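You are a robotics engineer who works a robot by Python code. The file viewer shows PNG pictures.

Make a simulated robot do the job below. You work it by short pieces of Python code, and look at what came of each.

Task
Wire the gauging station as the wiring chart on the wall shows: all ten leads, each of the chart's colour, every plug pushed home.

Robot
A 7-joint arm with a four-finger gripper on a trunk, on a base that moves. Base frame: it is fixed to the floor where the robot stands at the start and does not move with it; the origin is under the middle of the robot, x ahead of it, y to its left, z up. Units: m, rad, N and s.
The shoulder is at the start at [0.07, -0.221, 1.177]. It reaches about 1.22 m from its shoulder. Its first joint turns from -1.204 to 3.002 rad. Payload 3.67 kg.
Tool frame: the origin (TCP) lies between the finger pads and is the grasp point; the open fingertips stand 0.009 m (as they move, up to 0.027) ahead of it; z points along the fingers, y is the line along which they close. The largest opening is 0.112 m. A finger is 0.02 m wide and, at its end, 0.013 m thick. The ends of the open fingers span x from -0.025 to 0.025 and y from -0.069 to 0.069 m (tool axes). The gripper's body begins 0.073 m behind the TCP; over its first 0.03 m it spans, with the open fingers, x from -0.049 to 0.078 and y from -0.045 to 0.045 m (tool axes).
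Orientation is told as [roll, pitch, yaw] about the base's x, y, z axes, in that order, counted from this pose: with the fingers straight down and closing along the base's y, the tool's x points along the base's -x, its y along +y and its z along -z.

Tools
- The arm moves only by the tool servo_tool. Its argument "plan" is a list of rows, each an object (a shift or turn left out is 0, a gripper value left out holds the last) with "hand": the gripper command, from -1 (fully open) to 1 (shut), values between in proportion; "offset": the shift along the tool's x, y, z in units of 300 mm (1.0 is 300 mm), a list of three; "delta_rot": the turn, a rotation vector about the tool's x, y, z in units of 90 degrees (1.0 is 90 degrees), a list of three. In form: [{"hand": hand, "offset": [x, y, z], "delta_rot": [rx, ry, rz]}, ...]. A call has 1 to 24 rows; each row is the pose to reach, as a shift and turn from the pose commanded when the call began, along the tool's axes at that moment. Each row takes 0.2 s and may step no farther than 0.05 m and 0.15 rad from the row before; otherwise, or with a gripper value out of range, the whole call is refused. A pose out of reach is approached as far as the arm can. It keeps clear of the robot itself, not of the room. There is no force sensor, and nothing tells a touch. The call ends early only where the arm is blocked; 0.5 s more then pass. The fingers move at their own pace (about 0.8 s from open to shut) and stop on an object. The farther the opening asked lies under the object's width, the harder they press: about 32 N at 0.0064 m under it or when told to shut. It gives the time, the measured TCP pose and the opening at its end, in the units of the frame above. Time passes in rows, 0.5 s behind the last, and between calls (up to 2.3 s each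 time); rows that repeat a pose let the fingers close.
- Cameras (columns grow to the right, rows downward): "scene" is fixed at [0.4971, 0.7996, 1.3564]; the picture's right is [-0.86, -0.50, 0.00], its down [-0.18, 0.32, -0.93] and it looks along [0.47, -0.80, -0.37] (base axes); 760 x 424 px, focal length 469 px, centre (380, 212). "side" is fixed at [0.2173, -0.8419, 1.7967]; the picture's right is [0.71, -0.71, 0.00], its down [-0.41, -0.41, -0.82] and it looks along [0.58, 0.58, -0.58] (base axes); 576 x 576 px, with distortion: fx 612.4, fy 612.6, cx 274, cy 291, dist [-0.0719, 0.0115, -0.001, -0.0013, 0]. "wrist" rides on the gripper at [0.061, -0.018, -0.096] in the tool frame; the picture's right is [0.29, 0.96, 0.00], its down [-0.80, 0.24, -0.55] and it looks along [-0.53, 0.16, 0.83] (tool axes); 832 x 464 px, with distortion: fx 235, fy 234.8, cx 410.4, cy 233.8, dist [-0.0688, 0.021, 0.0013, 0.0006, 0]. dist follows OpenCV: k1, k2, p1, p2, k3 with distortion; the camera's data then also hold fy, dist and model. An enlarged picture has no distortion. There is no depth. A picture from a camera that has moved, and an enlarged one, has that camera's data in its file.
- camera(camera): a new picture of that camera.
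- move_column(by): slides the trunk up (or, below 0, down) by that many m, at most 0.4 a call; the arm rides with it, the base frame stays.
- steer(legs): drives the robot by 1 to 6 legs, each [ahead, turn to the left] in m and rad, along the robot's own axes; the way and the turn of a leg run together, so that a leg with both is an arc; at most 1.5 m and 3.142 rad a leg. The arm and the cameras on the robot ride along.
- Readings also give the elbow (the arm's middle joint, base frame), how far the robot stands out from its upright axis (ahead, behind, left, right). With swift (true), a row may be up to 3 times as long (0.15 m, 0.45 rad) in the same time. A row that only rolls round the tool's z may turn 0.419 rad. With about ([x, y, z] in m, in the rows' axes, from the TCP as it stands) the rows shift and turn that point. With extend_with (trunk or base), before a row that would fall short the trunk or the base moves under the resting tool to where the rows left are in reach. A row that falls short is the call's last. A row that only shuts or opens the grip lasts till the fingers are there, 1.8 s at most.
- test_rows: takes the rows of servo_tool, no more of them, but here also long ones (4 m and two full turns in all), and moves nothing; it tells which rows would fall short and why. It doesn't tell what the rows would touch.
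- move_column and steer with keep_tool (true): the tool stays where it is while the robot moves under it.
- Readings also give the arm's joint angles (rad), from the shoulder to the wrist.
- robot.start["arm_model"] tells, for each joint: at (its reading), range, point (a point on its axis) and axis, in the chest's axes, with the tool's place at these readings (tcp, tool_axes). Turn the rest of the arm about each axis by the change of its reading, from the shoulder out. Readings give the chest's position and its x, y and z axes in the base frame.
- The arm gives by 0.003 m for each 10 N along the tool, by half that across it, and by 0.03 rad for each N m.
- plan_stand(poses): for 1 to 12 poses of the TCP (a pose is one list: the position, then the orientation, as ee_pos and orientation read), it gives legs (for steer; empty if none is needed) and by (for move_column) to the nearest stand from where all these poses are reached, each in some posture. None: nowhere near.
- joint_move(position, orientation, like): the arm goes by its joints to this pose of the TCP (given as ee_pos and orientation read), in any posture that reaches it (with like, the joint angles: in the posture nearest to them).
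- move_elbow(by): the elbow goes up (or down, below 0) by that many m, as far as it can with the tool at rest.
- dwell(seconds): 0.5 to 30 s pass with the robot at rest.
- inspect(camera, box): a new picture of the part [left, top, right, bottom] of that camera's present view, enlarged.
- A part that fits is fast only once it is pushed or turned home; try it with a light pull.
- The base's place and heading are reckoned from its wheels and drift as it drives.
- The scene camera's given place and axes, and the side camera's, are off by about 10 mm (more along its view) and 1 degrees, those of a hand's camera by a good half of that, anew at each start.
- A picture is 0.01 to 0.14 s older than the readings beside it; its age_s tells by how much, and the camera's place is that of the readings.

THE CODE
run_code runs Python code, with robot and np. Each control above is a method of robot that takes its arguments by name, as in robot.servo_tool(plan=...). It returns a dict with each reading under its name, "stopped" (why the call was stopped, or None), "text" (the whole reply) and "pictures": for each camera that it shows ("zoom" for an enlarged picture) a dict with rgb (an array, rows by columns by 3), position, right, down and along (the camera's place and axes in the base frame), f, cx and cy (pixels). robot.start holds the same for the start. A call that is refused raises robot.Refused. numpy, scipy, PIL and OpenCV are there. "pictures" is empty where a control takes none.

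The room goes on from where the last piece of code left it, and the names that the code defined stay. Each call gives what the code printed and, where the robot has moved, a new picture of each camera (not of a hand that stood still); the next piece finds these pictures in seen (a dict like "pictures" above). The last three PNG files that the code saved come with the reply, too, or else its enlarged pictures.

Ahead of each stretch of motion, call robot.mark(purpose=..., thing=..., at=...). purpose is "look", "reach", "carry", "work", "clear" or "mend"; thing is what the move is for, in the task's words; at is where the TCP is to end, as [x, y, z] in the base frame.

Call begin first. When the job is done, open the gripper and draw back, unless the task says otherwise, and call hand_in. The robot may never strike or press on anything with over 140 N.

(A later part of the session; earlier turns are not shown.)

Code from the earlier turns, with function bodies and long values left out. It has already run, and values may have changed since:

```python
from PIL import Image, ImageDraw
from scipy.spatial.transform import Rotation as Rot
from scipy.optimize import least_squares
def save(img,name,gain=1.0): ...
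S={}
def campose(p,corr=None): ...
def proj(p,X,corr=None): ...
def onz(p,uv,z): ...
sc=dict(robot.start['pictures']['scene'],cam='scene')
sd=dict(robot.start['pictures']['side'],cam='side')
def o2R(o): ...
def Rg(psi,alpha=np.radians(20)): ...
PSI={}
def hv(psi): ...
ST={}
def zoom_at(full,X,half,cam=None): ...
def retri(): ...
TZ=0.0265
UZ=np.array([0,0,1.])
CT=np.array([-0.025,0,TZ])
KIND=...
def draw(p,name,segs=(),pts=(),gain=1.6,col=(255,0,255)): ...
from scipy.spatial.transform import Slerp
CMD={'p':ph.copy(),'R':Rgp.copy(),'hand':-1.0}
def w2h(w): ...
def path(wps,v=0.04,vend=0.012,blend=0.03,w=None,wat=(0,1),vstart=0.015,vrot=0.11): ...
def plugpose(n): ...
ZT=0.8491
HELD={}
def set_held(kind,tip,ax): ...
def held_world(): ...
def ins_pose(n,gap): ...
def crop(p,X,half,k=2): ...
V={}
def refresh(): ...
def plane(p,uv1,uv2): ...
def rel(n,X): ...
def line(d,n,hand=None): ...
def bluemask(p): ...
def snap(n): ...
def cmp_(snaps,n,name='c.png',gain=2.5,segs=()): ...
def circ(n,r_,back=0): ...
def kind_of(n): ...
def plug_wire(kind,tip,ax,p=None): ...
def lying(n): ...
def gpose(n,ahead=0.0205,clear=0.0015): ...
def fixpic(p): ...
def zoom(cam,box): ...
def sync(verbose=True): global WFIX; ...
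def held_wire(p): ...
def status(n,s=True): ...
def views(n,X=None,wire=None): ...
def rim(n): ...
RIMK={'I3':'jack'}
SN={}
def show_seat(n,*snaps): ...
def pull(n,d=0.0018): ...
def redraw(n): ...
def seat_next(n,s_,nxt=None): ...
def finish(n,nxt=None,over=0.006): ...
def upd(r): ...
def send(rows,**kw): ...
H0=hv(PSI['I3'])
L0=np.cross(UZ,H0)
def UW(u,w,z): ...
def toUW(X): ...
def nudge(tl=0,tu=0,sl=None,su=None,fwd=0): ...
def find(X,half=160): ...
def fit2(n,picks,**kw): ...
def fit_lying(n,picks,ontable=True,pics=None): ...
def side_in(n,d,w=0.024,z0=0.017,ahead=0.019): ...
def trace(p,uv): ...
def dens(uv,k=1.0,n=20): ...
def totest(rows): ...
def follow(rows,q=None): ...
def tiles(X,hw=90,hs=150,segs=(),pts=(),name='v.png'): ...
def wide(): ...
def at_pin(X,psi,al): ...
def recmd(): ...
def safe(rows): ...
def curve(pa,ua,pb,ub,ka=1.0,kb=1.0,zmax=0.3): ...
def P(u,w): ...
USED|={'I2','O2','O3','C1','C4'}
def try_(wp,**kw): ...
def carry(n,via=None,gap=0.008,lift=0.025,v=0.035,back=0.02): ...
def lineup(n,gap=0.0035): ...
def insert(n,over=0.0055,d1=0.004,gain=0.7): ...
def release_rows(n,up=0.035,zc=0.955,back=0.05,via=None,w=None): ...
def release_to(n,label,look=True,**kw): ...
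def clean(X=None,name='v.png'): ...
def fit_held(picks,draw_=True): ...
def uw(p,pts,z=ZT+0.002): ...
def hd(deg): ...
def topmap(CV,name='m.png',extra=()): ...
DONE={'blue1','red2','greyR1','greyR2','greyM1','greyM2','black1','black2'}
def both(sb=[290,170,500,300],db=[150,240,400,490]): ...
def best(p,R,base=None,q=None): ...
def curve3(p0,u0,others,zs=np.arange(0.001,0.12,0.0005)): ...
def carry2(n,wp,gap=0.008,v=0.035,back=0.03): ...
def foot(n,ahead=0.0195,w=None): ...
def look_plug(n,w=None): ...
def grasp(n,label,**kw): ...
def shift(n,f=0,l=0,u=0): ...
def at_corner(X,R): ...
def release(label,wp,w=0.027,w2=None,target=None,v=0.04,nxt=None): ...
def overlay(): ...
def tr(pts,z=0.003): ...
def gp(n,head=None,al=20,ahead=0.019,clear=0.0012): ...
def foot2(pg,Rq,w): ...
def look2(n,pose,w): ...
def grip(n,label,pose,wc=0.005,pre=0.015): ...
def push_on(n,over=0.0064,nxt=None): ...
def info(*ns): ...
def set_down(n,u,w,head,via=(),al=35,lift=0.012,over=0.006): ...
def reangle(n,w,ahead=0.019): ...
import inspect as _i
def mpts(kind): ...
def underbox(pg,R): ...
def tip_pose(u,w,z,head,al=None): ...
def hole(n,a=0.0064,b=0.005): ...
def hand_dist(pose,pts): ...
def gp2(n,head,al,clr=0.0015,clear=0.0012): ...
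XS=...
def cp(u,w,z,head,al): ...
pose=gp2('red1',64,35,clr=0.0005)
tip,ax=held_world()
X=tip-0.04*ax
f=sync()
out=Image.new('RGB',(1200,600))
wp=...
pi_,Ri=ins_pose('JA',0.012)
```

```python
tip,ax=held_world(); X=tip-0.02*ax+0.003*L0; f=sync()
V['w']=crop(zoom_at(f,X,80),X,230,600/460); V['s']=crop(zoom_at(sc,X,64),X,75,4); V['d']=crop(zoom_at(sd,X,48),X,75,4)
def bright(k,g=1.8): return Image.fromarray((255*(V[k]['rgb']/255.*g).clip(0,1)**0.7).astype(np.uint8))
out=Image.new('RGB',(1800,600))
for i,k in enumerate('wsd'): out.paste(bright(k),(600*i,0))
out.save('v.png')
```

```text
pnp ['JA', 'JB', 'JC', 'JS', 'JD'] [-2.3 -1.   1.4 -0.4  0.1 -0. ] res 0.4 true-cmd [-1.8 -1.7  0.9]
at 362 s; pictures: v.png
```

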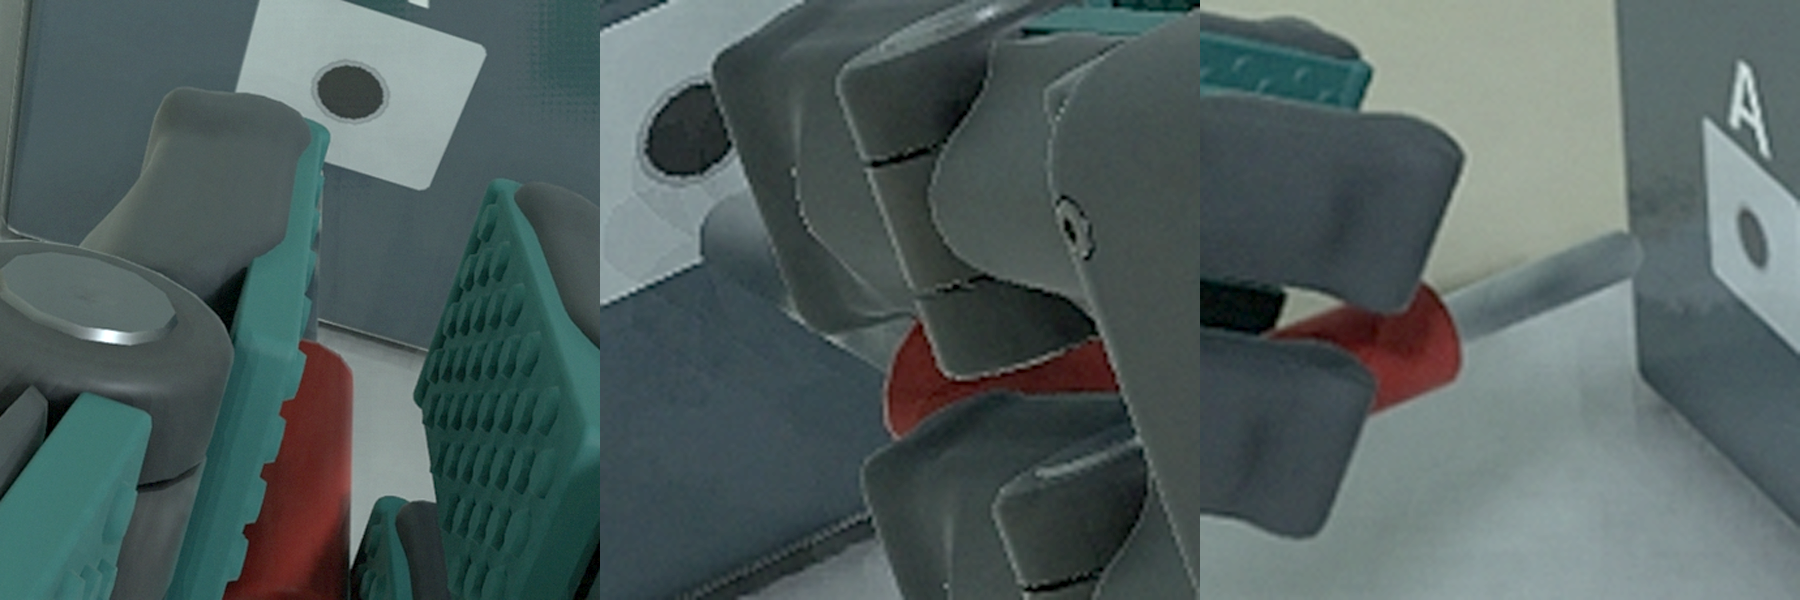

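```python
def rayof(p,uv):
    o,R=campose(p); d=R@np.array([(uv[0]-p['cx'])/p['f'],(uv[1]-p['cy'])/p['f'],1.]); return o,d/np.linalg.norm(d)
def fit_round(edges,picks,rp=None):
    "edges: (view,'p'|'b',u,v) on the outline of pin or body; picks: (view,model point,u,v)"
    kind=HELD['kind']; M=mpts(kind); rp=rp or {'jack':0.0031,'orange':0.00275}[kind]
    def pose(x): return x[:3],np.array([np.sin(x[3])*np.cos(x[4]),np.sin(x[4]),np.cos(x[3])*np.cos(x[4])])
    def res(x):
        t,at=pose(x); tw=ST['p']+ST['R']@t; ax=ST['R']@at; r=[]
        for c,m,u,v in edges:
            o,d=rayof(V[c],(u%600,v)); n_=np.cross(d,ax); n_/=np.linalg.norm(n_); r.append((abs((tw-o)@n_)-(rp if m=='p' else 0.0069))/0.0003)
        for c,m,u,v in picks:
            X=tw-M[m][0]*ax; p=V[c]; r+=list((proj(p,X)-(u%600,v))/(p['f']/np.linalg.norm(X-p['position']))/0.0006)
        L=KIND[kind]['pin']+0.023; return np.r_[r,(t-L*at)[1]/0.0005]
    s=least_squares(res,np.r_[HELD['tip'],np.arctan2(HELD['ax'][0],HELD['ax'][2]),np.arcsin(HELD['ax'][1])],x_scale=[.001]*3+[.02]*2,loss='soft_l1')
    HELD['tip'],HELD['ax']=pose(s.x); print(HELD,'alpha,skew',np.degrees(s.x[3:]).round(1),'res',s.fun.round(1))
    sh=HELD['tip']-KIND[kind]['pin']*HELD['ax']
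    print('clearance to face',[round(1000*(sh-np.array([x,y,TZ]))@HELD['ax'],1) for x,y in((-0.025,0),(0.025,-0.017),(0.025,0.017))])
    out=Image.new('RGB',(1800,600))
    for i,c in enumerate('wsd'): out.paste(draw(V[c],None,segs=held_wire(V[c]),gain=2.4),(600*i,0))
    out.save('v.png')
HELD['tip'][1]=-0.006; HELD['ax']=HELD['ax']+[0,-0.11,0]; HELD['ax']/=np.linalg.norm(HELD['ax'])
fit_round([('w','p',322,215),('w','p',319,330),('w','b',352,410),('w','b',351,560),('d','p',1480,285),('d','p',1580,244),('d','p',1490,331),('d','p',1590,290),('d','b',1310,321),('d','b',1400,402),('s','p',740,287),('s','p',860,361)],[('d','t',1637,252),('s','t',727,228)])
status('JA',False)
```

```text
{'kind': 'jack', 'tip': array([ 0.0083, -0.0065,  0.0712]), 'ax': array([ 0.4571, -0.117 ,  0.8817]), 'label': 'red lead'} alpha,skew [27.4 -6.7] res [ 0.3  0.6 -0.5  0.  -0.6 -0.5 -1.6 -1.7 -1.3 -1.7  0.   0.6 -0.8 -0.5 -0.2 -0.4 -0.5]
clearance to face [np.float64(25.3), np.float64(0.5), np.float64(4.5)]
  tip in,left,up mm [-13.3   4.7   0.4] axis left,up deg [6.9 0.9] lag [-1.4 -2.   0.9]
at 362 s; pictures: v.png
```

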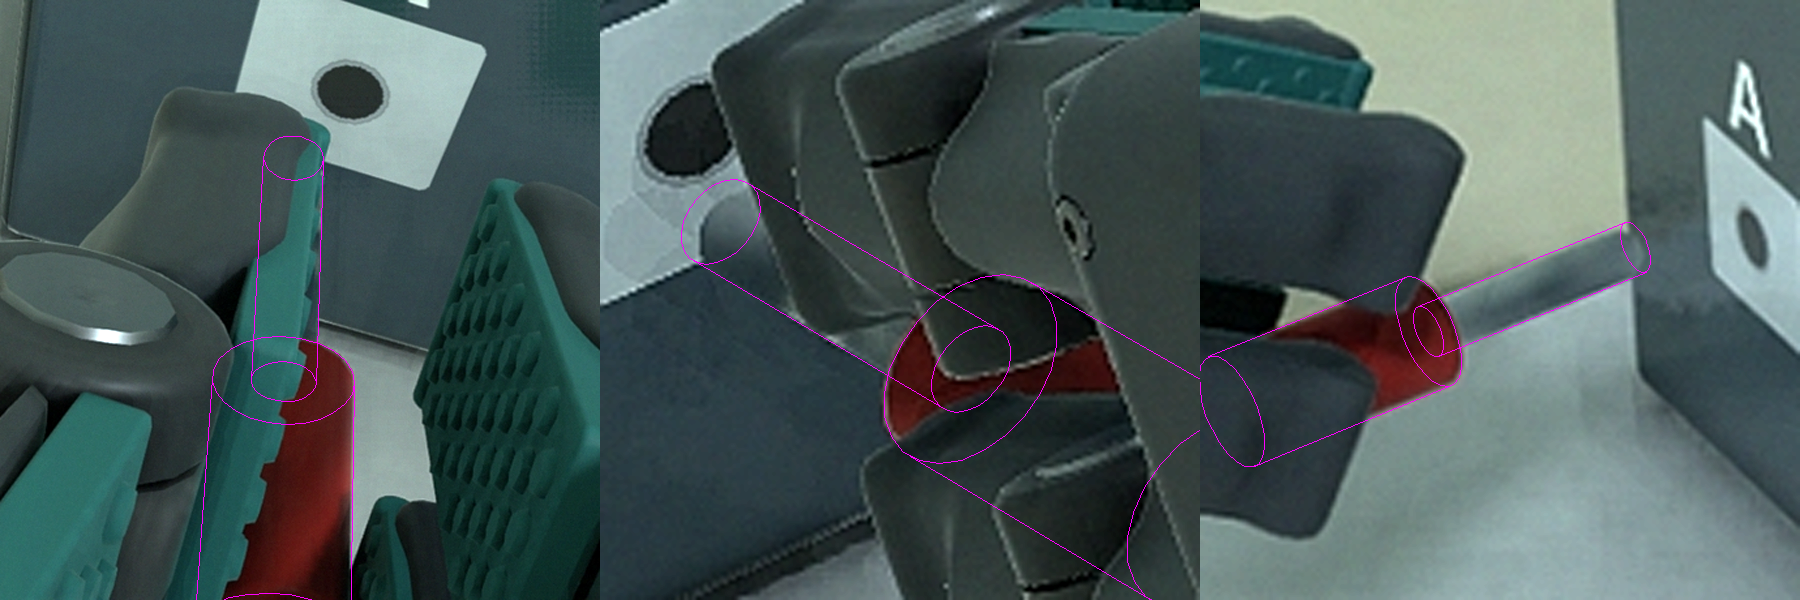

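```python
def lineup2(n,gap=0.0035,k=3):
    pi_,Ri=ins_pose(n,gap); lag=(ST['p']-CMD['p']); Re=ST['R']@CMD['R'].T
    Rt=Rot.from_rotvec(-0.5*Rot.from_matrix(Re).as_rotvec()).as_matrix()@Ri; pt=pi_-0.85*lag
    sl=Slerp([0,1],Rot.from_matrix([CMD['R'],Rt])); t0=CMD['p']+CMD['R']@HELD['tip']; t1=pt+Rt@HELD['tip']; rows=[]
    for f in (np.sin(np.linspace(0,np.pi/2,k+1))**1.3)[1:]:
        R=sl([min(f,1)]).as_matrix()[0]; rows.append((t0+(t1-t0)*f-R@HELD['tip'],R,CMD['hand']))
    robot.mark(purpose='carry',thing=HELD['label'],at=pt.tolist()); send(safe(rows)); views(n,wire=held_wire); status(n,False)
lineup2('JA')
```

```text
t 362.6 w 0.0144 err [ 1.  -1.6 -0.8] [-1.  0.  2.] q [1.5 0.1 0.6 0.7 1.  1.1 2.1] elz 1.2894
  pnp ['JB', 'JC', 'JS', 'JD', 'DS'] [-1.8 -1.4  0.3  0.4  0.2  0.1] res 1.0 true-cmd [-1.5 -2.   0.5]
  tip in,left,up mm [-3.4 -0.5 -0.1] axis left,up deg [0.2 0.1] lag [-1.1 -2.3  0.5]
at 363 s; pictures: scene, wrist, side, v.png
```

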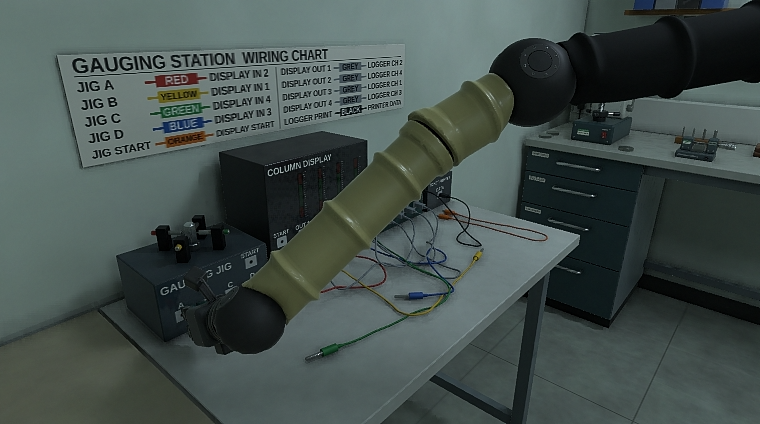

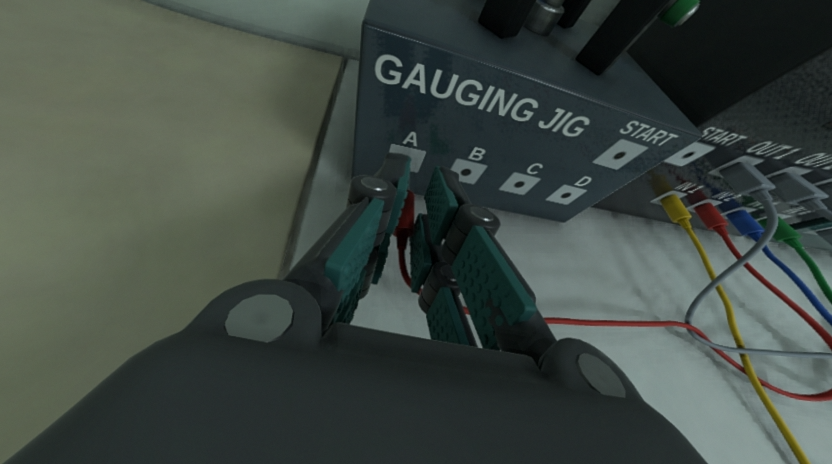

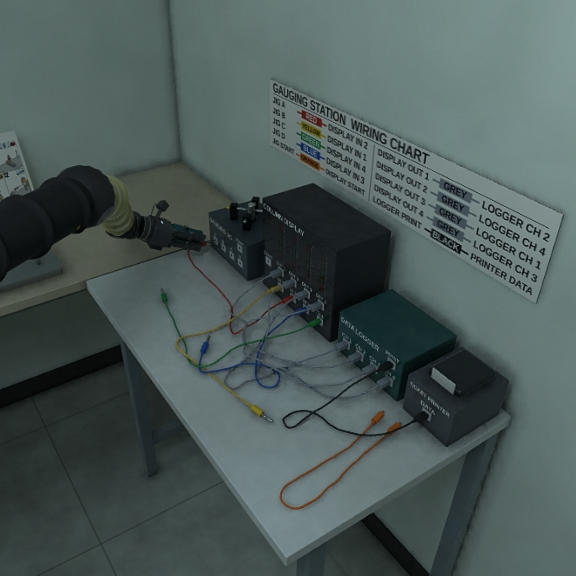

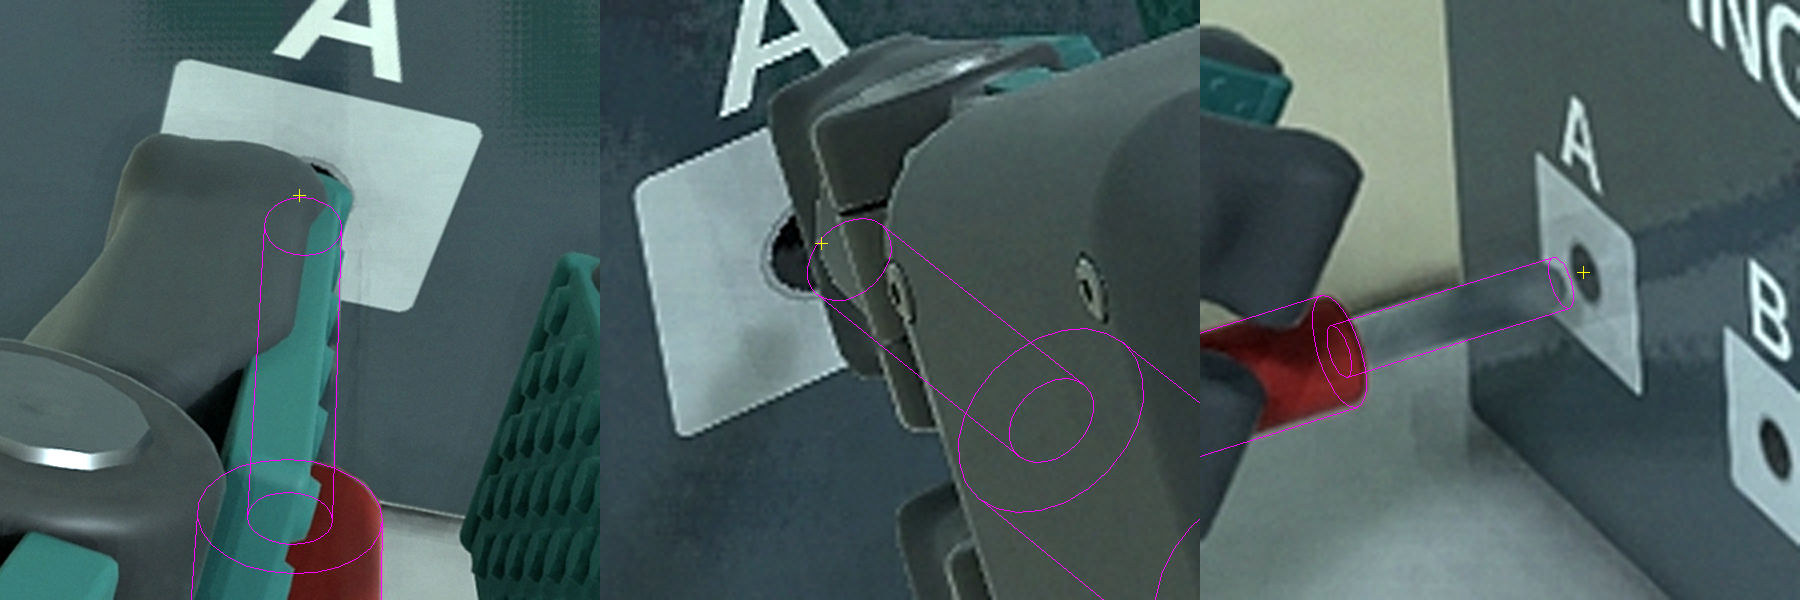

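```python
rows=line(0.040*hv(PSI['JA']),4); safe(rows); print(follow(rows))
finish('JA',nxt='green1',over=0.0062); both([150,230,500,400],[130,200,330,400])
```

```text
(array([1.37, 0.06, 0.66, 0.48, 1.04, 1.01, 1.97]), array([0.45, 0.  , 1.25]), np.float64(0.0))
t 363.8 w 0.0144 err [ 0.5  0.5 -0.2] [-0.  0.  2.] q [1.5 0.1 0.6 0.7 1.  1.1 2.1] elz 1.2893
  pnp ['JB', 'JC', 'JS', 'JD', 'DS'] [-0.7 -1.   0.8 -0.1  0.1  0.3] res 0.7 true-cmd [-2.2 -1.   1.1]
  tip in,left,up mm [3.1 0.4 0.6] axis left,up deg [ 0.2 -0.1] lag [-1.9 -1.4  1.1]
t 365.0 w 0.0139 err [-13.5   4.8   1.6] [-2. 25.  2.] q [1.4 0.1 0.7 0.6 1.  1.  2. ] elz 1.2663
!! time: 365.0
ee_pos: [1.1111, 0.3793, 0.9184]
orientation: [0.02, 1.068, 2.84]
width: 0.0139
joint angles: [1.417, 0.079, 0.668, 0.574, 1.045, 1.038, 1.981]
elbow: [0.6546, 0.1288, 1.2663]
joints allow a turn about the tool's z of: [1.047, -4.887]
trunk travel left (down, up): [-0.825, 0.015]
robot x, y, heading: [0.0371, 0.0095, 0.583]
stands out: [1.135, 0.28, 0.3, 0.331]
chest position: [0.0366, 0.0112, 1.375]
chest axes: [[0.8345, 0.551, 0.0015], [-0.551, 0.8345, -0.001], [-0.0018, 0.0, 1.0]]
Traceback (most recent call last):
  File "code193", line 2, in <module>
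    finish('JA',nxt='green1',over=0.0062); both([150,230,500,400],[130,200,330,400])
    ~~~~~~^^^^^^^^^^^^^^^^^^^^^^^^^^^^^^^
  File "code37", line 11, in finish
    insert(n,over=over); s_=pull(n); seat_next(n,s_,nxt)
    ~~~~~~^^^^^^^^^^^^^
  File "code78", line 13, in insert
    D=k['pin']+over-d1; send(line(D*h,max(2,int(np.ceil(D/0.0065))))); status(n)
                        ~~~~^^^^^^^^^^^^^^^^^^^^^^^^^^^^^^^^^^^^^^^^^
  File "code37", line 26, in send
    print('!!',r['text']); raise RuntimeError('stopped or short')
                           ^^^^^^^^^^^^^^^^^^^^^^^^^^^^^^^^^^^^^^
RuntimeError: stopped or short
at 365 s; pictures: scene, wrist, side, 1586_zoom.png, 1587_zoom.png, 1588_zoom.png
```

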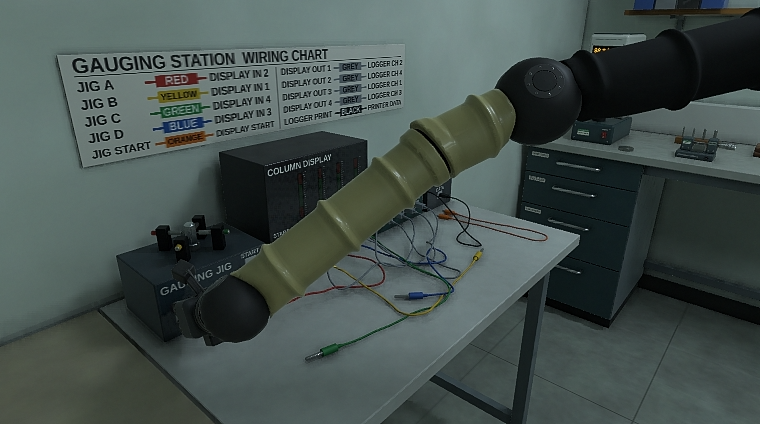

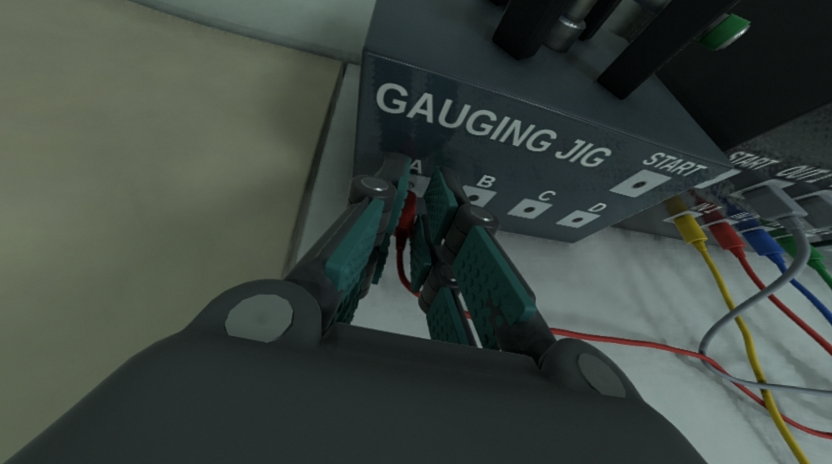

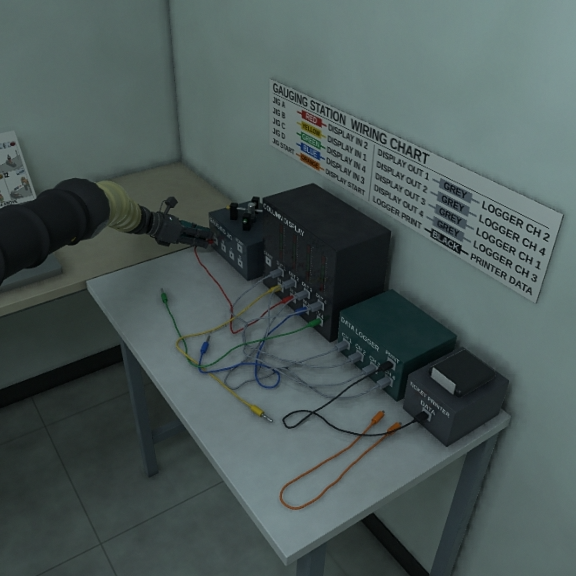

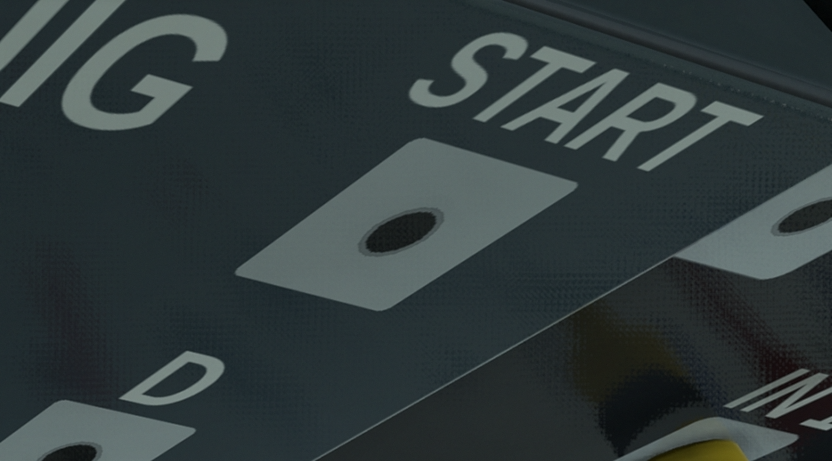

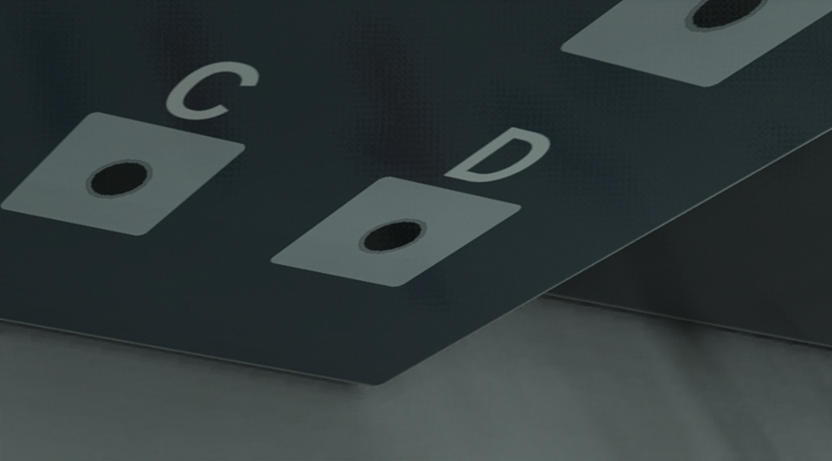

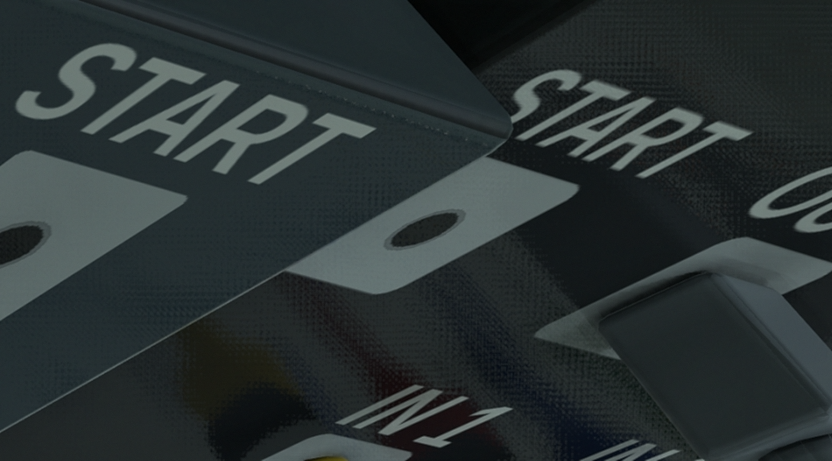

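```python
n='JA'; f=sync(); status(n,False); X=S[n]-0.018*hv(PSI[n])
V['w']=crop(zoom_at(f,X,80),X,230,600/460); V['d']=crop(zoom_at(sd,X,48),X,100,3); V['d2']=zoom('side',[170,200,290,300])
out=Image.new('RGB',(1800,600))
for i,k in enumerate('wd'): out.paste(draw(V[k],None,segs=held_wire(V[k]),pts=[S[n]],gain=2.4),(600*i,0))
out.paste(draw(V['d2'],None,pts=[S[m] for m in('JA','JB','JC','JD','JS')],gain=2.2),(1200,0))
out.save('v.png')
```

```text
pnp ['JC', 'JS', 'JD'] [-0.3 -0.6  0.6 -0.1  0.  -0. ] res 0.1 true-cmd [-15.5   4.2   1. ]
  tip in,left,up mm [20.6  2.8 -1. ] axis left,up deg [ 0.3 -1.4] lag [-16.   1.   1.]
at 365 s; pictures: v.png
```

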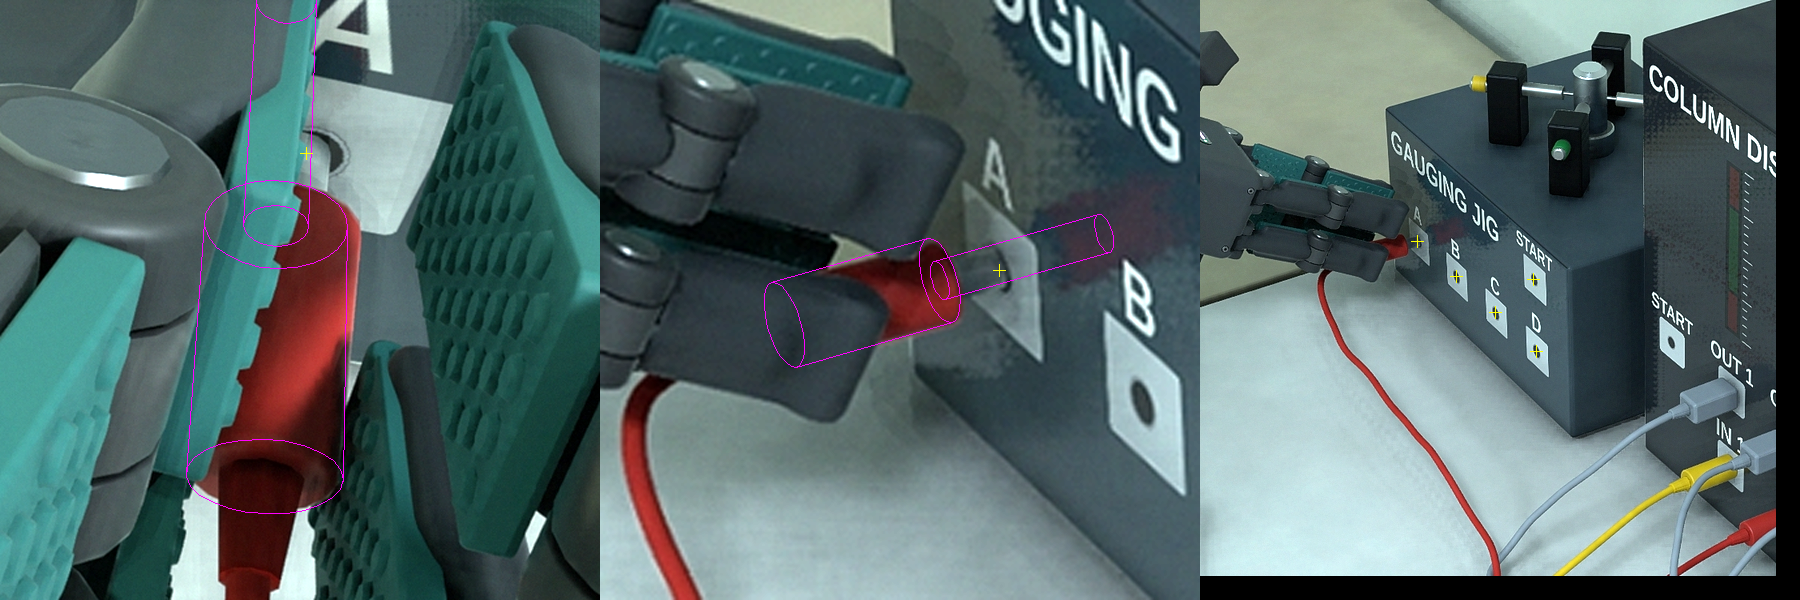

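```python
def socket_grip(n,depth,al=20,ahead=0.019,hgt=0.008):
    "hand square to socket n round a plug whose tip is depth inside"
    h=hv(PSI[n]); k=KIND[HELD['kind']]; R=Rg(PSI[n],np.radians(al)); C=S[n]+(depth-k['pin']-ahead)*h-hgt*UZ
    return C-R@CT,R
n='JA'; h=hv(PSI[n]); lf=np.cross(UZ,h); pt,Rt=socket_grip(n,0.0206); LAG=-0.0008*h-0.0016*lf+0.0008*UZ; pt=pt-LAG
p0=CMD['p']-0.0148*h; R0=CMD['R']; Xp=S[n]-0.032*h; loc0=R0.T@(Xp-p0); loc1=Rt.T@(Xp-pt); sl=Slerp([0,1],Rot.from_matrix([R0,Rt]))
rows=[(CMD['p']-0.009*h,R0,CMD['hand']),(p0,R0,CMD['hand']),(p0,R0,w2h(0.023))]
for f_ in(0.3,0.7,1):
    R=sl([f_]).as_matrix()[0]; rows.append((Xp-R@(loc0+(loc1-loc0)*f_),R,w2h(0.023)))
robot.mark(purpose='mend',thing='red lead',at=pt.tolist()); send(safe(rows))
f=sync(); set_held('jack',S[n]+0.0206*h,h); print('hand off axis mm',((ST['R'].T@(S[n]-0.032*h-ST['p']))[1]*1000).round(1))
def sock_view(n,depth):
    h=hv(PSI[n]); X=S[n]-0.018*h; f=ST['full']
    V['w']=crop(zoom_at(f,X,80),X,230,600/460); V['s']=crop(zoom_at(sc,X,64),X,120,2.5); V['d']=crop(zoom_at(sd,X,48),X,100,3)
    out=Image.new('RGB',(1800,600))
    for i,k in enumerate('wsd'): out.paste(draw(V[k],None,segs=plug_wire(HELD['kind'],S[n]+depth*h,h,V[k]),pts=[S[n]],gain=2.4),(600*i,0))
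    out.save('v.png')
sock_view(n,0.0206)
```

```text
t 367.0 w 0.0227 err [ 0.1 -0.3  0.8] [-1801.   121.  2231.] q [1.5 0.1 0.6 0.7 0.8 1.  2.2] elz 1.2829
!! time: 367.0
ee_pos: [1.1107, 0.3756, 0.9164]
orientation: [0.0, 1.221, 2.943]
width: 0.0227
joint angles: [1.452, 0.096, 0.557, 0.719, 0.846, 1.031, 2.194]
elbow: [0.6664, 0.1211, 1.2829]
joints allow a turn about the tool's z of: [0.873, -5.236]
trunk travel left (down, up): [-0.825, 0.015]
robot x, y, heading: [0.0372, 0.0096, 0.583]
stands out: [1.137, 0.28, 0.3, 0.342]
chest position: [0.0391, 0.012, 1.3741]
chest axes: [[0.8349, 0.5504, -0.0002], [-0.5504, 0.8349, 0.0004], [0.0004, -0.0003, 1.0]]
Traceback (most recent call last):
  File "code195", line 10, in <module>
    robot.mark(purpose='mend',thing='red lead',at=pt.tolist()); send(safe(rows))
                                                                ~~~~^^^^^^^^^^^^
  File "code37", line 26, in send
    print('!!',r['text']); raise RuntimeError('stopped or short')
                           ^^^^^^^^^^^^^^^^^^^^^^^^^^^^^^^^^^^^^^
RuntimeError: stopped or short
at 367 s; pictures: scene, wrist, side
```

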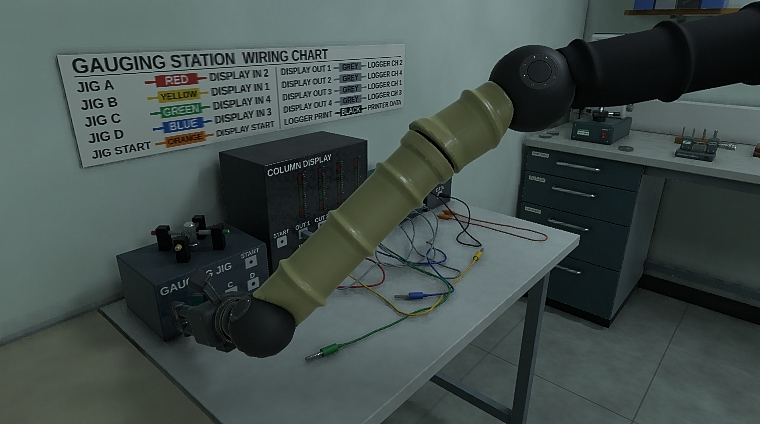

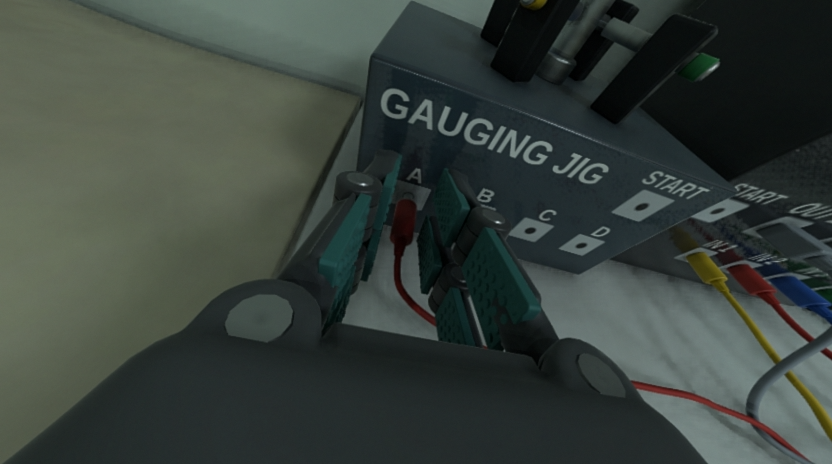

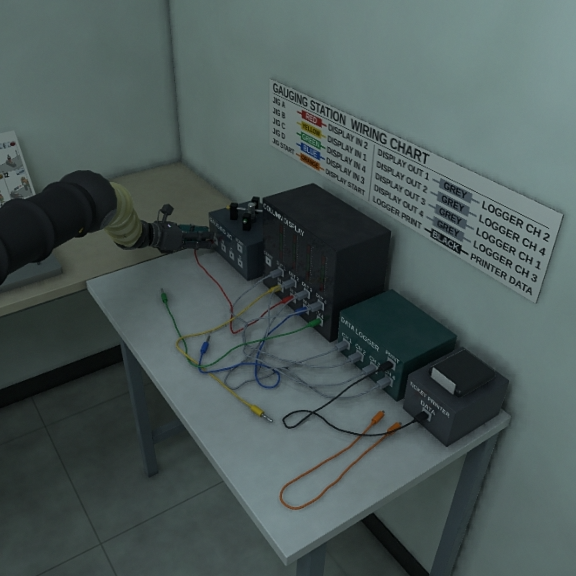

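```python
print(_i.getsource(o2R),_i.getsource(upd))
R0=np.diag([-1.,1,-1])
import types
def gnames(code):
    import dis
    s={i.argval for i in dis.get_instructions(code) if i.opname=='LOAD_GLOBAL'}
    for c in code.co_consts:
        if isinstance(c,types.CodeType): s|=gnames(c)
    return s
G=set()
for k_,v_ in list(globals().items()):
    if isinstance(v_,types.FunctionType) and v_.__globals__ is globals(): G|={a for a in gnames(v_.__code__) if a in globals() and not callable(globals()[a])}
print(sorted(G))
ST['R']=o2R(ST['orientation']); print(np.round(Rot.from_matrix(ST['R']@CMD['R'].T).as_rotvec()*1000))
n='JA'; h=hv(PSI[n]); f=sync(); set_held('jack',S[n]+0.0206*h,h); print('hand off axis mm',((ST['R'].T@(S[n]-0.032*h-ST['p']))[1]*1000).round(1))
def sock_view(n,depth):
    h=hv(PSI[n]); X=S[n]-0.018*h; f=ST['full']
    V['w']=crop(zoom_at(f,X,80),X,230,600/460); V['s']=crop(zoom_at(sc,X,64),X,120,2.5); V['d']=crop(zoom_at(sd,X,48),X,100,3)
    out=Image.new('RGB',(1800,600))
    for i,k in enumerate('wsd'): out.paste(draw(V[k],None,segs=plug_wire(HELD['kind'],S[n]+depth*h,h,V[k]),pts=[S[n]],gain=2.4),(600*i,0))
    out.save('v.png')
sock_view(n,0.0206)
```

```text
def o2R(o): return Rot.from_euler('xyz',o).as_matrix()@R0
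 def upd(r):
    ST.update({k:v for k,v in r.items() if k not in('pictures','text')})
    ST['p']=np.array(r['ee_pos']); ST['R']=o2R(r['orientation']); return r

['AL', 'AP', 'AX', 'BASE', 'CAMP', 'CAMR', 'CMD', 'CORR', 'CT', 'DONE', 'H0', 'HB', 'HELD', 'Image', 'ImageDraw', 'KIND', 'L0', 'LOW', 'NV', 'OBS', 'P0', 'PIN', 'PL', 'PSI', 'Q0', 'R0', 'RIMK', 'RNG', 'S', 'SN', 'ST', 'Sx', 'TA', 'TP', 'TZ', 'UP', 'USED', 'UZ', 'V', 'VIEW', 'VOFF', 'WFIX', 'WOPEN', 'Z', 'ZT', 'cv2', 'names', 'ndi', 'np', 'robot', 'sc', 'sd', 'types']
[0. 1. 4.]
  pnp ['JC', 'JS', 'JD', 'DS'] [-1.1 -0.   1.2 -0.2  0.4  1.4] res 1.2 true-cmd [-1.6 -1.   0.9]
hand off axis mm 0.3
at 367 s; pictures: v.png
```

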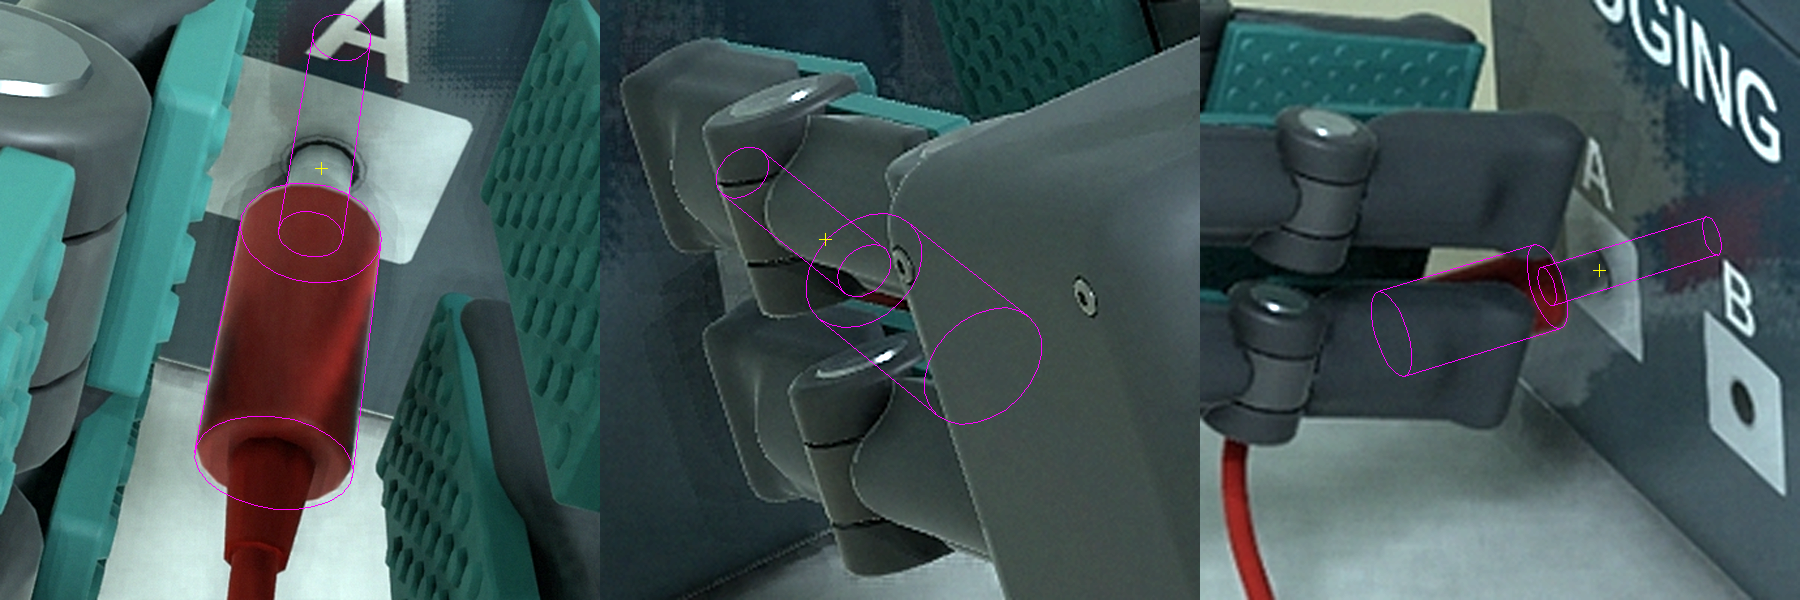

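```python
def close_push(n,depth,over=0.006,nxt=None):
    h=hv(PSI[n]); k=KIND[HELD['kind']]; set_held(HELD['kind'],S[n]+depth*h,h)
    sh=HELD['tip']-k['pin']*HELD['ax']; print('clearance',round(1000*(sh-np.array([0.025,0,TZ]))@HELD['ax'],1))
    ST['base']=CMD['p']-depth*h; D=k['pin']+over-depth
    robot.mark(purpose='work',thing=HELD['label'],at=(CMD['p']+(k['pin']-depth)*h).tolist())
    send([(CMD['p'],CMD['R'],w2h(0.005))]+line(D*h,3,hand=w2h(0.005))); e=status(n); RIMK[n]=HELD['kind']; SN[n]=snap(n)
    if e[0]<k['pin']*1000-1.8: views(n,wire=held_wire); raise RuntimeError('not home')
    USED.add(n); seat_next(n,pull(n),nxt)
close_push('JA',0.0206,over=0.0062,nxt='green1')
```

```text
clearance 2.5
t 368.4 w 0.0141 err [-4.9  1.1  1.1] [-2. 12. -3.] q [1.4 0.1 0.6 0.7 0.9 1.  2.2] elz 1.2734
  pnp ['JC', 'JS', 'JD', 'DS'] [-2.1 -1.4  1.2  0.3 -0.1 -0.2] res 0.7 true-cmd [-7.6  0.   1.3]
  tip in,left,up mm [30.   0.1 -0.2] axis left,up deg [ 0.1 -0.4] lag [-7.4 -1.5  1.3]
t 369.1 w 0.0141 err [ 3.  -1.1  0.9] [1. 2. 1.] q [1.4 0.1 0.6 0.7 0.8 1.  2.2] elz 1.2794
  pnp ['JC', 'JS', 'JD', 'DS'] [-0.9 -1.   1.3  0.3  0.2  0.5] res 1.0 true-cmd [ 0.5 -2.3  0.9]
  tip in,left,up mm [30.2 -0.2  0. ] axis left,up deg [0.4 0.1] lag [ 1.  -2.2  0.9]
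at 369 s; pictures: scene, wrist, side, c.png
```

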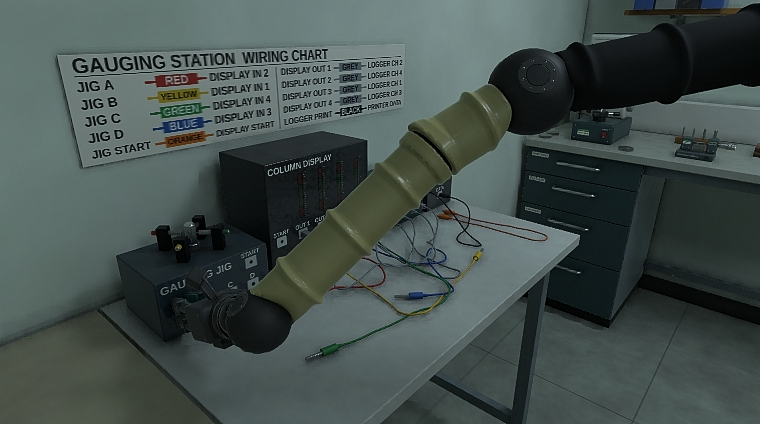

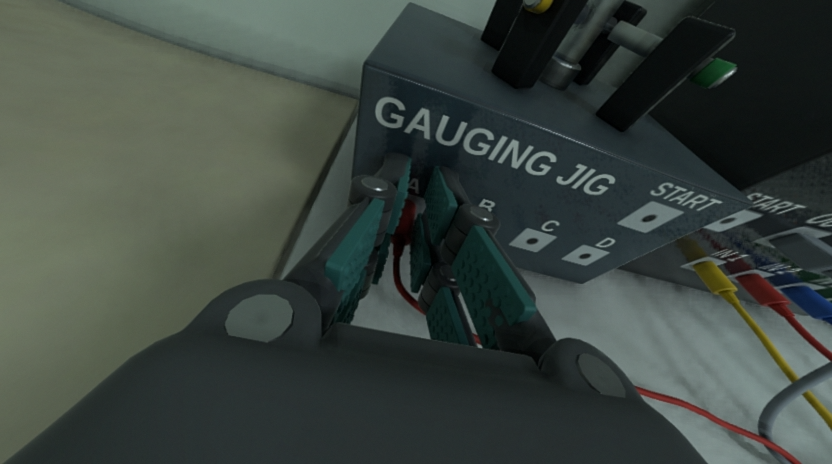

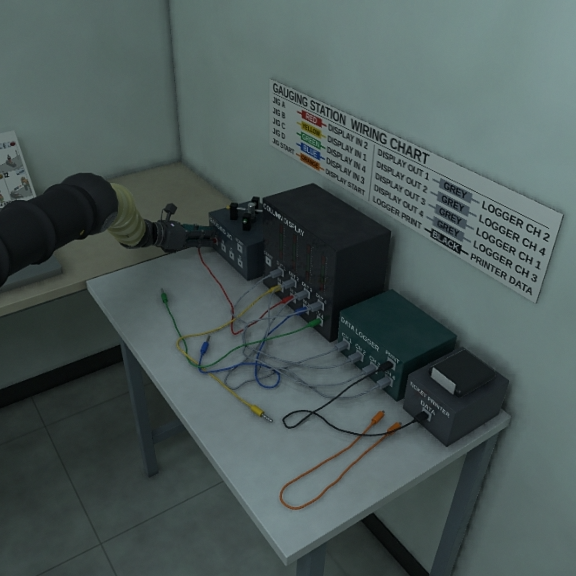

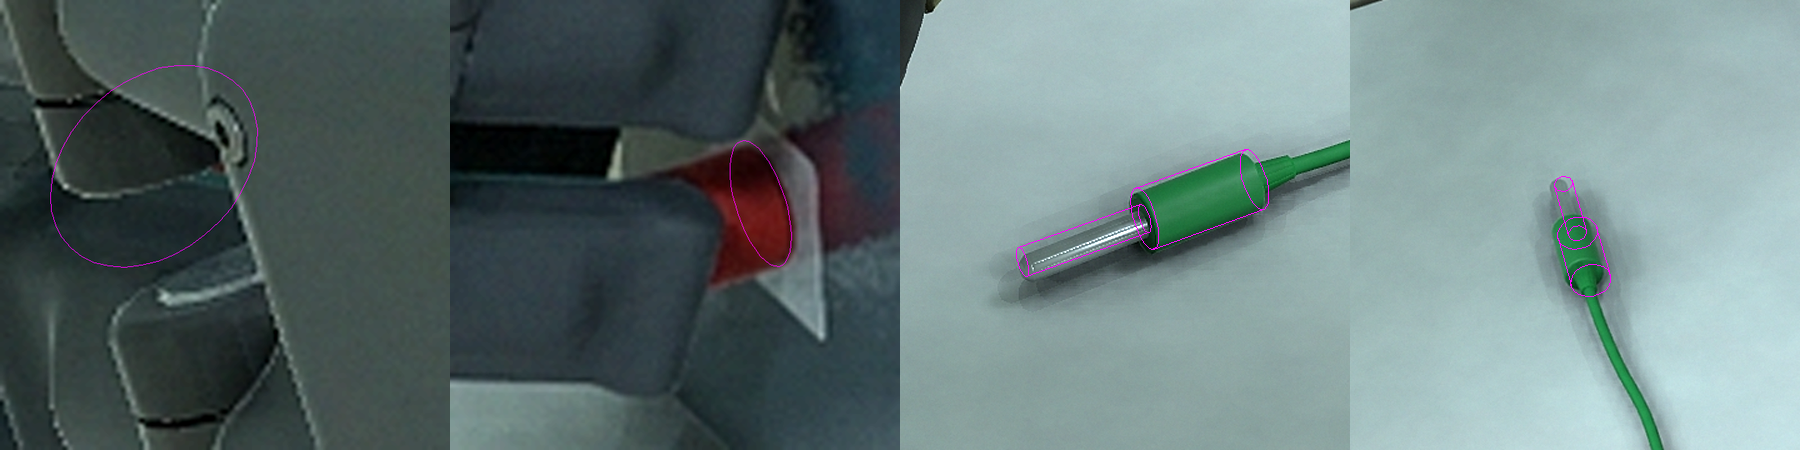

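```python
DONE.add('red1') if isinstance(DONE,set) else DONE.append('red1')
V['S']=zoom('scene',[370,235,490,322]); save(V['S']['rgb'],'a.png',1.9)
V['D']=zoom('side',[168,300,298,430]); save(V['D']['rgb'],'b.png',1.9)
V['D2']=zoom('side',[215,325,295,405]); save(V['D2']['rgb'],'c.png',1.9)
```

```text
at 369 s; pictures: a.png, b.png, c.png
```

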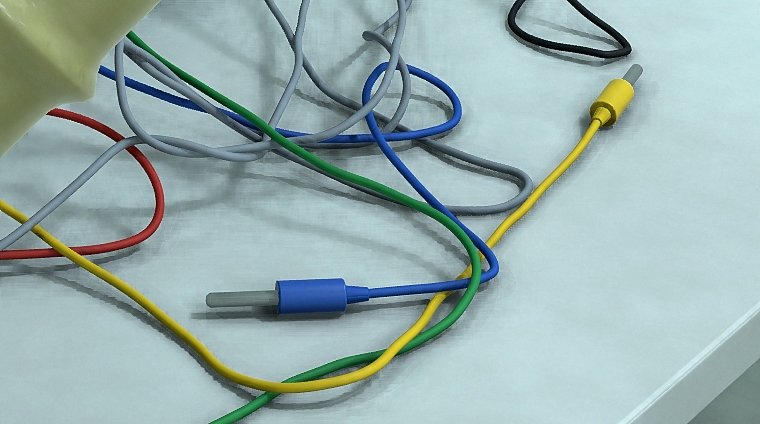

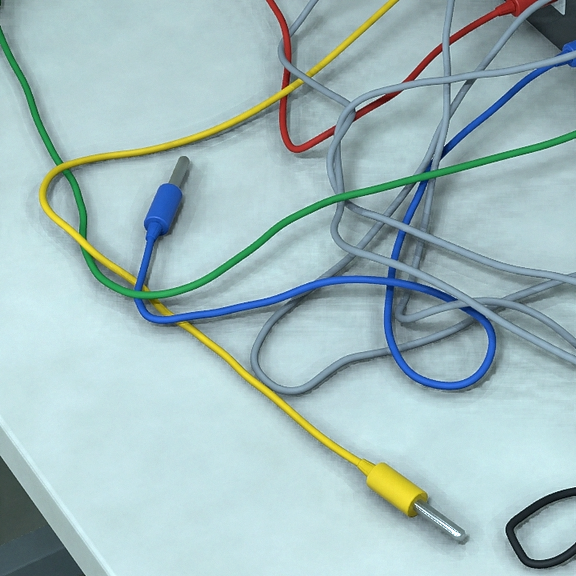

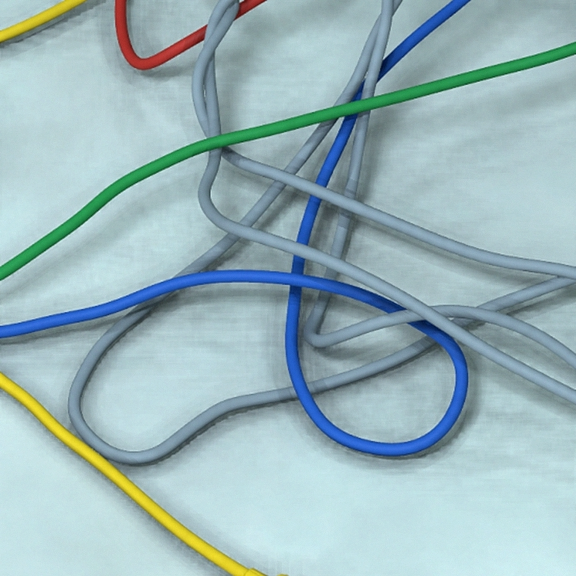

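```python
X=onz(V['S'],(300,297),ZT+0.007); find(X,150)
```

```text
at 369 s; pictures: c.png
```

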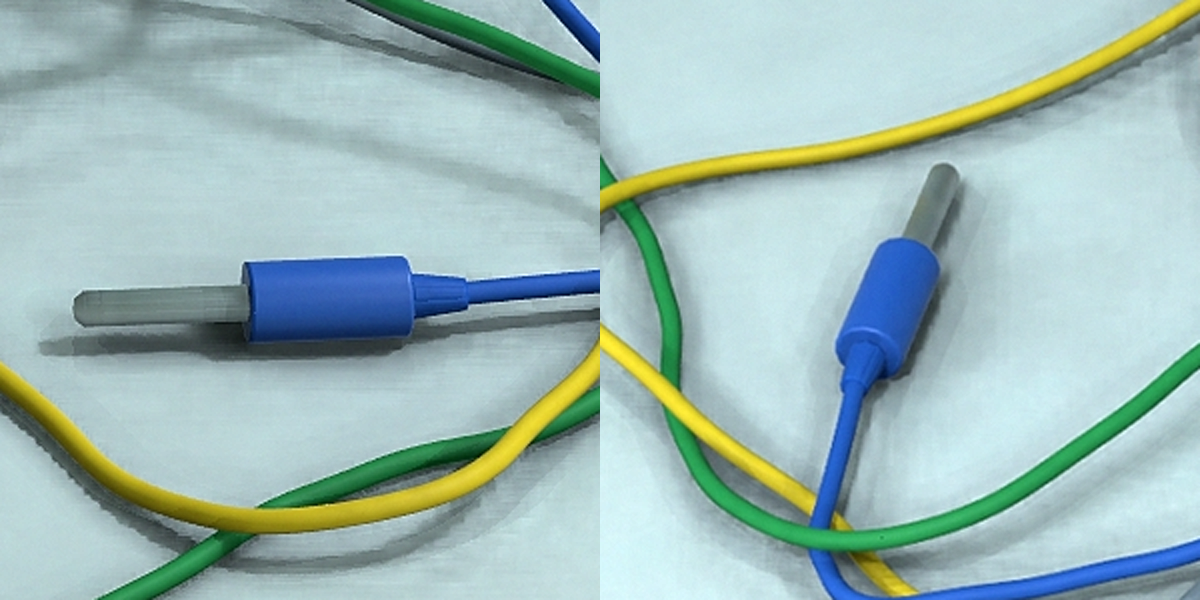

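```python
fit_lying('blue2',[('s','t',76,309),('s','s',248,303),('s','e',467,292),('d','t',947,174),('d','e',853,386)]); info('blue2')
pose=gp('blue2',None,20); pg,Rq=pose; t,ax=lying('blue2')
def ubox(pose):
    p_,R_=pose; C_=p_+R_@CT; hh=R_[:,2]*[1,1,0]; hh/=np.linalg.norm(hh); ll=np.cross(UZ,hh)
    return [[np.r_[(C_-a*hh+b*ll)[:2],ZT+0.008] for a,b in q_] for q_ in(((0.12,-0.02),(0.12,0.02),(0.16,0.02),(0.16,-0.02),(0.12,-0.02)),((0.1,-0.045),(0.1,0.045)))]
V['D']=zoom('side',[150,310,260,420]); draw(V['D'],'b.png',segs=plug_wire('jack',t,ax,V['D'])+foot2(pg,Rq,0.027)+ubox(pose),gain=1.9)
print(best(*pose),toUW(pg+Rq@CT))
hdb=np.degrees(np.arctan2(ax@L0,ax@H0))
wp=[cp(0.5,0.125,0.085,8,20),cp(0.3,0.22,0.085,hdb-6,20),(pg+0.06*UZ,Rq),(pg+0.03*UZ,Rq)]
hh=CMD['R'][:,2]*[1,1,0]; hh/=np.linalg.norm(hh)
rows=try_([(CMD['p']-0.035*hh+0.018*UZ,CMD['R'])]+wp,v=0.04,vend=0.01,blend=0.02)
gc=curve3(V['S'],[(370,185),(420,207),(455,228),(473,255),(474,285),(455,315)],[(V['D'],[tuple(proj(V['D'],X_)) for X_ in []]+[tuple(np.array(a)*130/110+[(168-150)*576/110,(300-310)*576/110]) for a in [(400,183),(330,202),(280,226),(240,259),(200,285),(150,296),(110,285),(88,255)]])]); print(gc.round(0))
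```

```text
blue2 tip [0.8929 0.0744 0.8568] uw [0.2359 0.2292] yaw,pitch [35.1 -0.6] max res 1.6 zc 0.0081
blue2 [0.2359 0.2292] [0.1877 0.2765] 46.0
(np.float64(0.56), array([ 1.52,  1.1 ,  0.62,  1.96, -0.68,  1.01,  2.4 ])) [0.2009 0.2635 0.8503]
17 (array([ 1.84,  0.7 ,  0.06,  2.01, -0.57,  1.27,  2.8 ]), array([0.2 , 0.  , 1.29]), np.float64(0.0001)) every row is in reach
[[136. 240.  24.   1.]
 [132. 264.  21.   0.]
 [134. 283.  19.   1.]
 [142. 297.  14.   1.]
 [167. 314.  19.   0.]
 [172. 309.   4.   0.]]
at 369 s; pictures: scene, wrist, side, b.png
```

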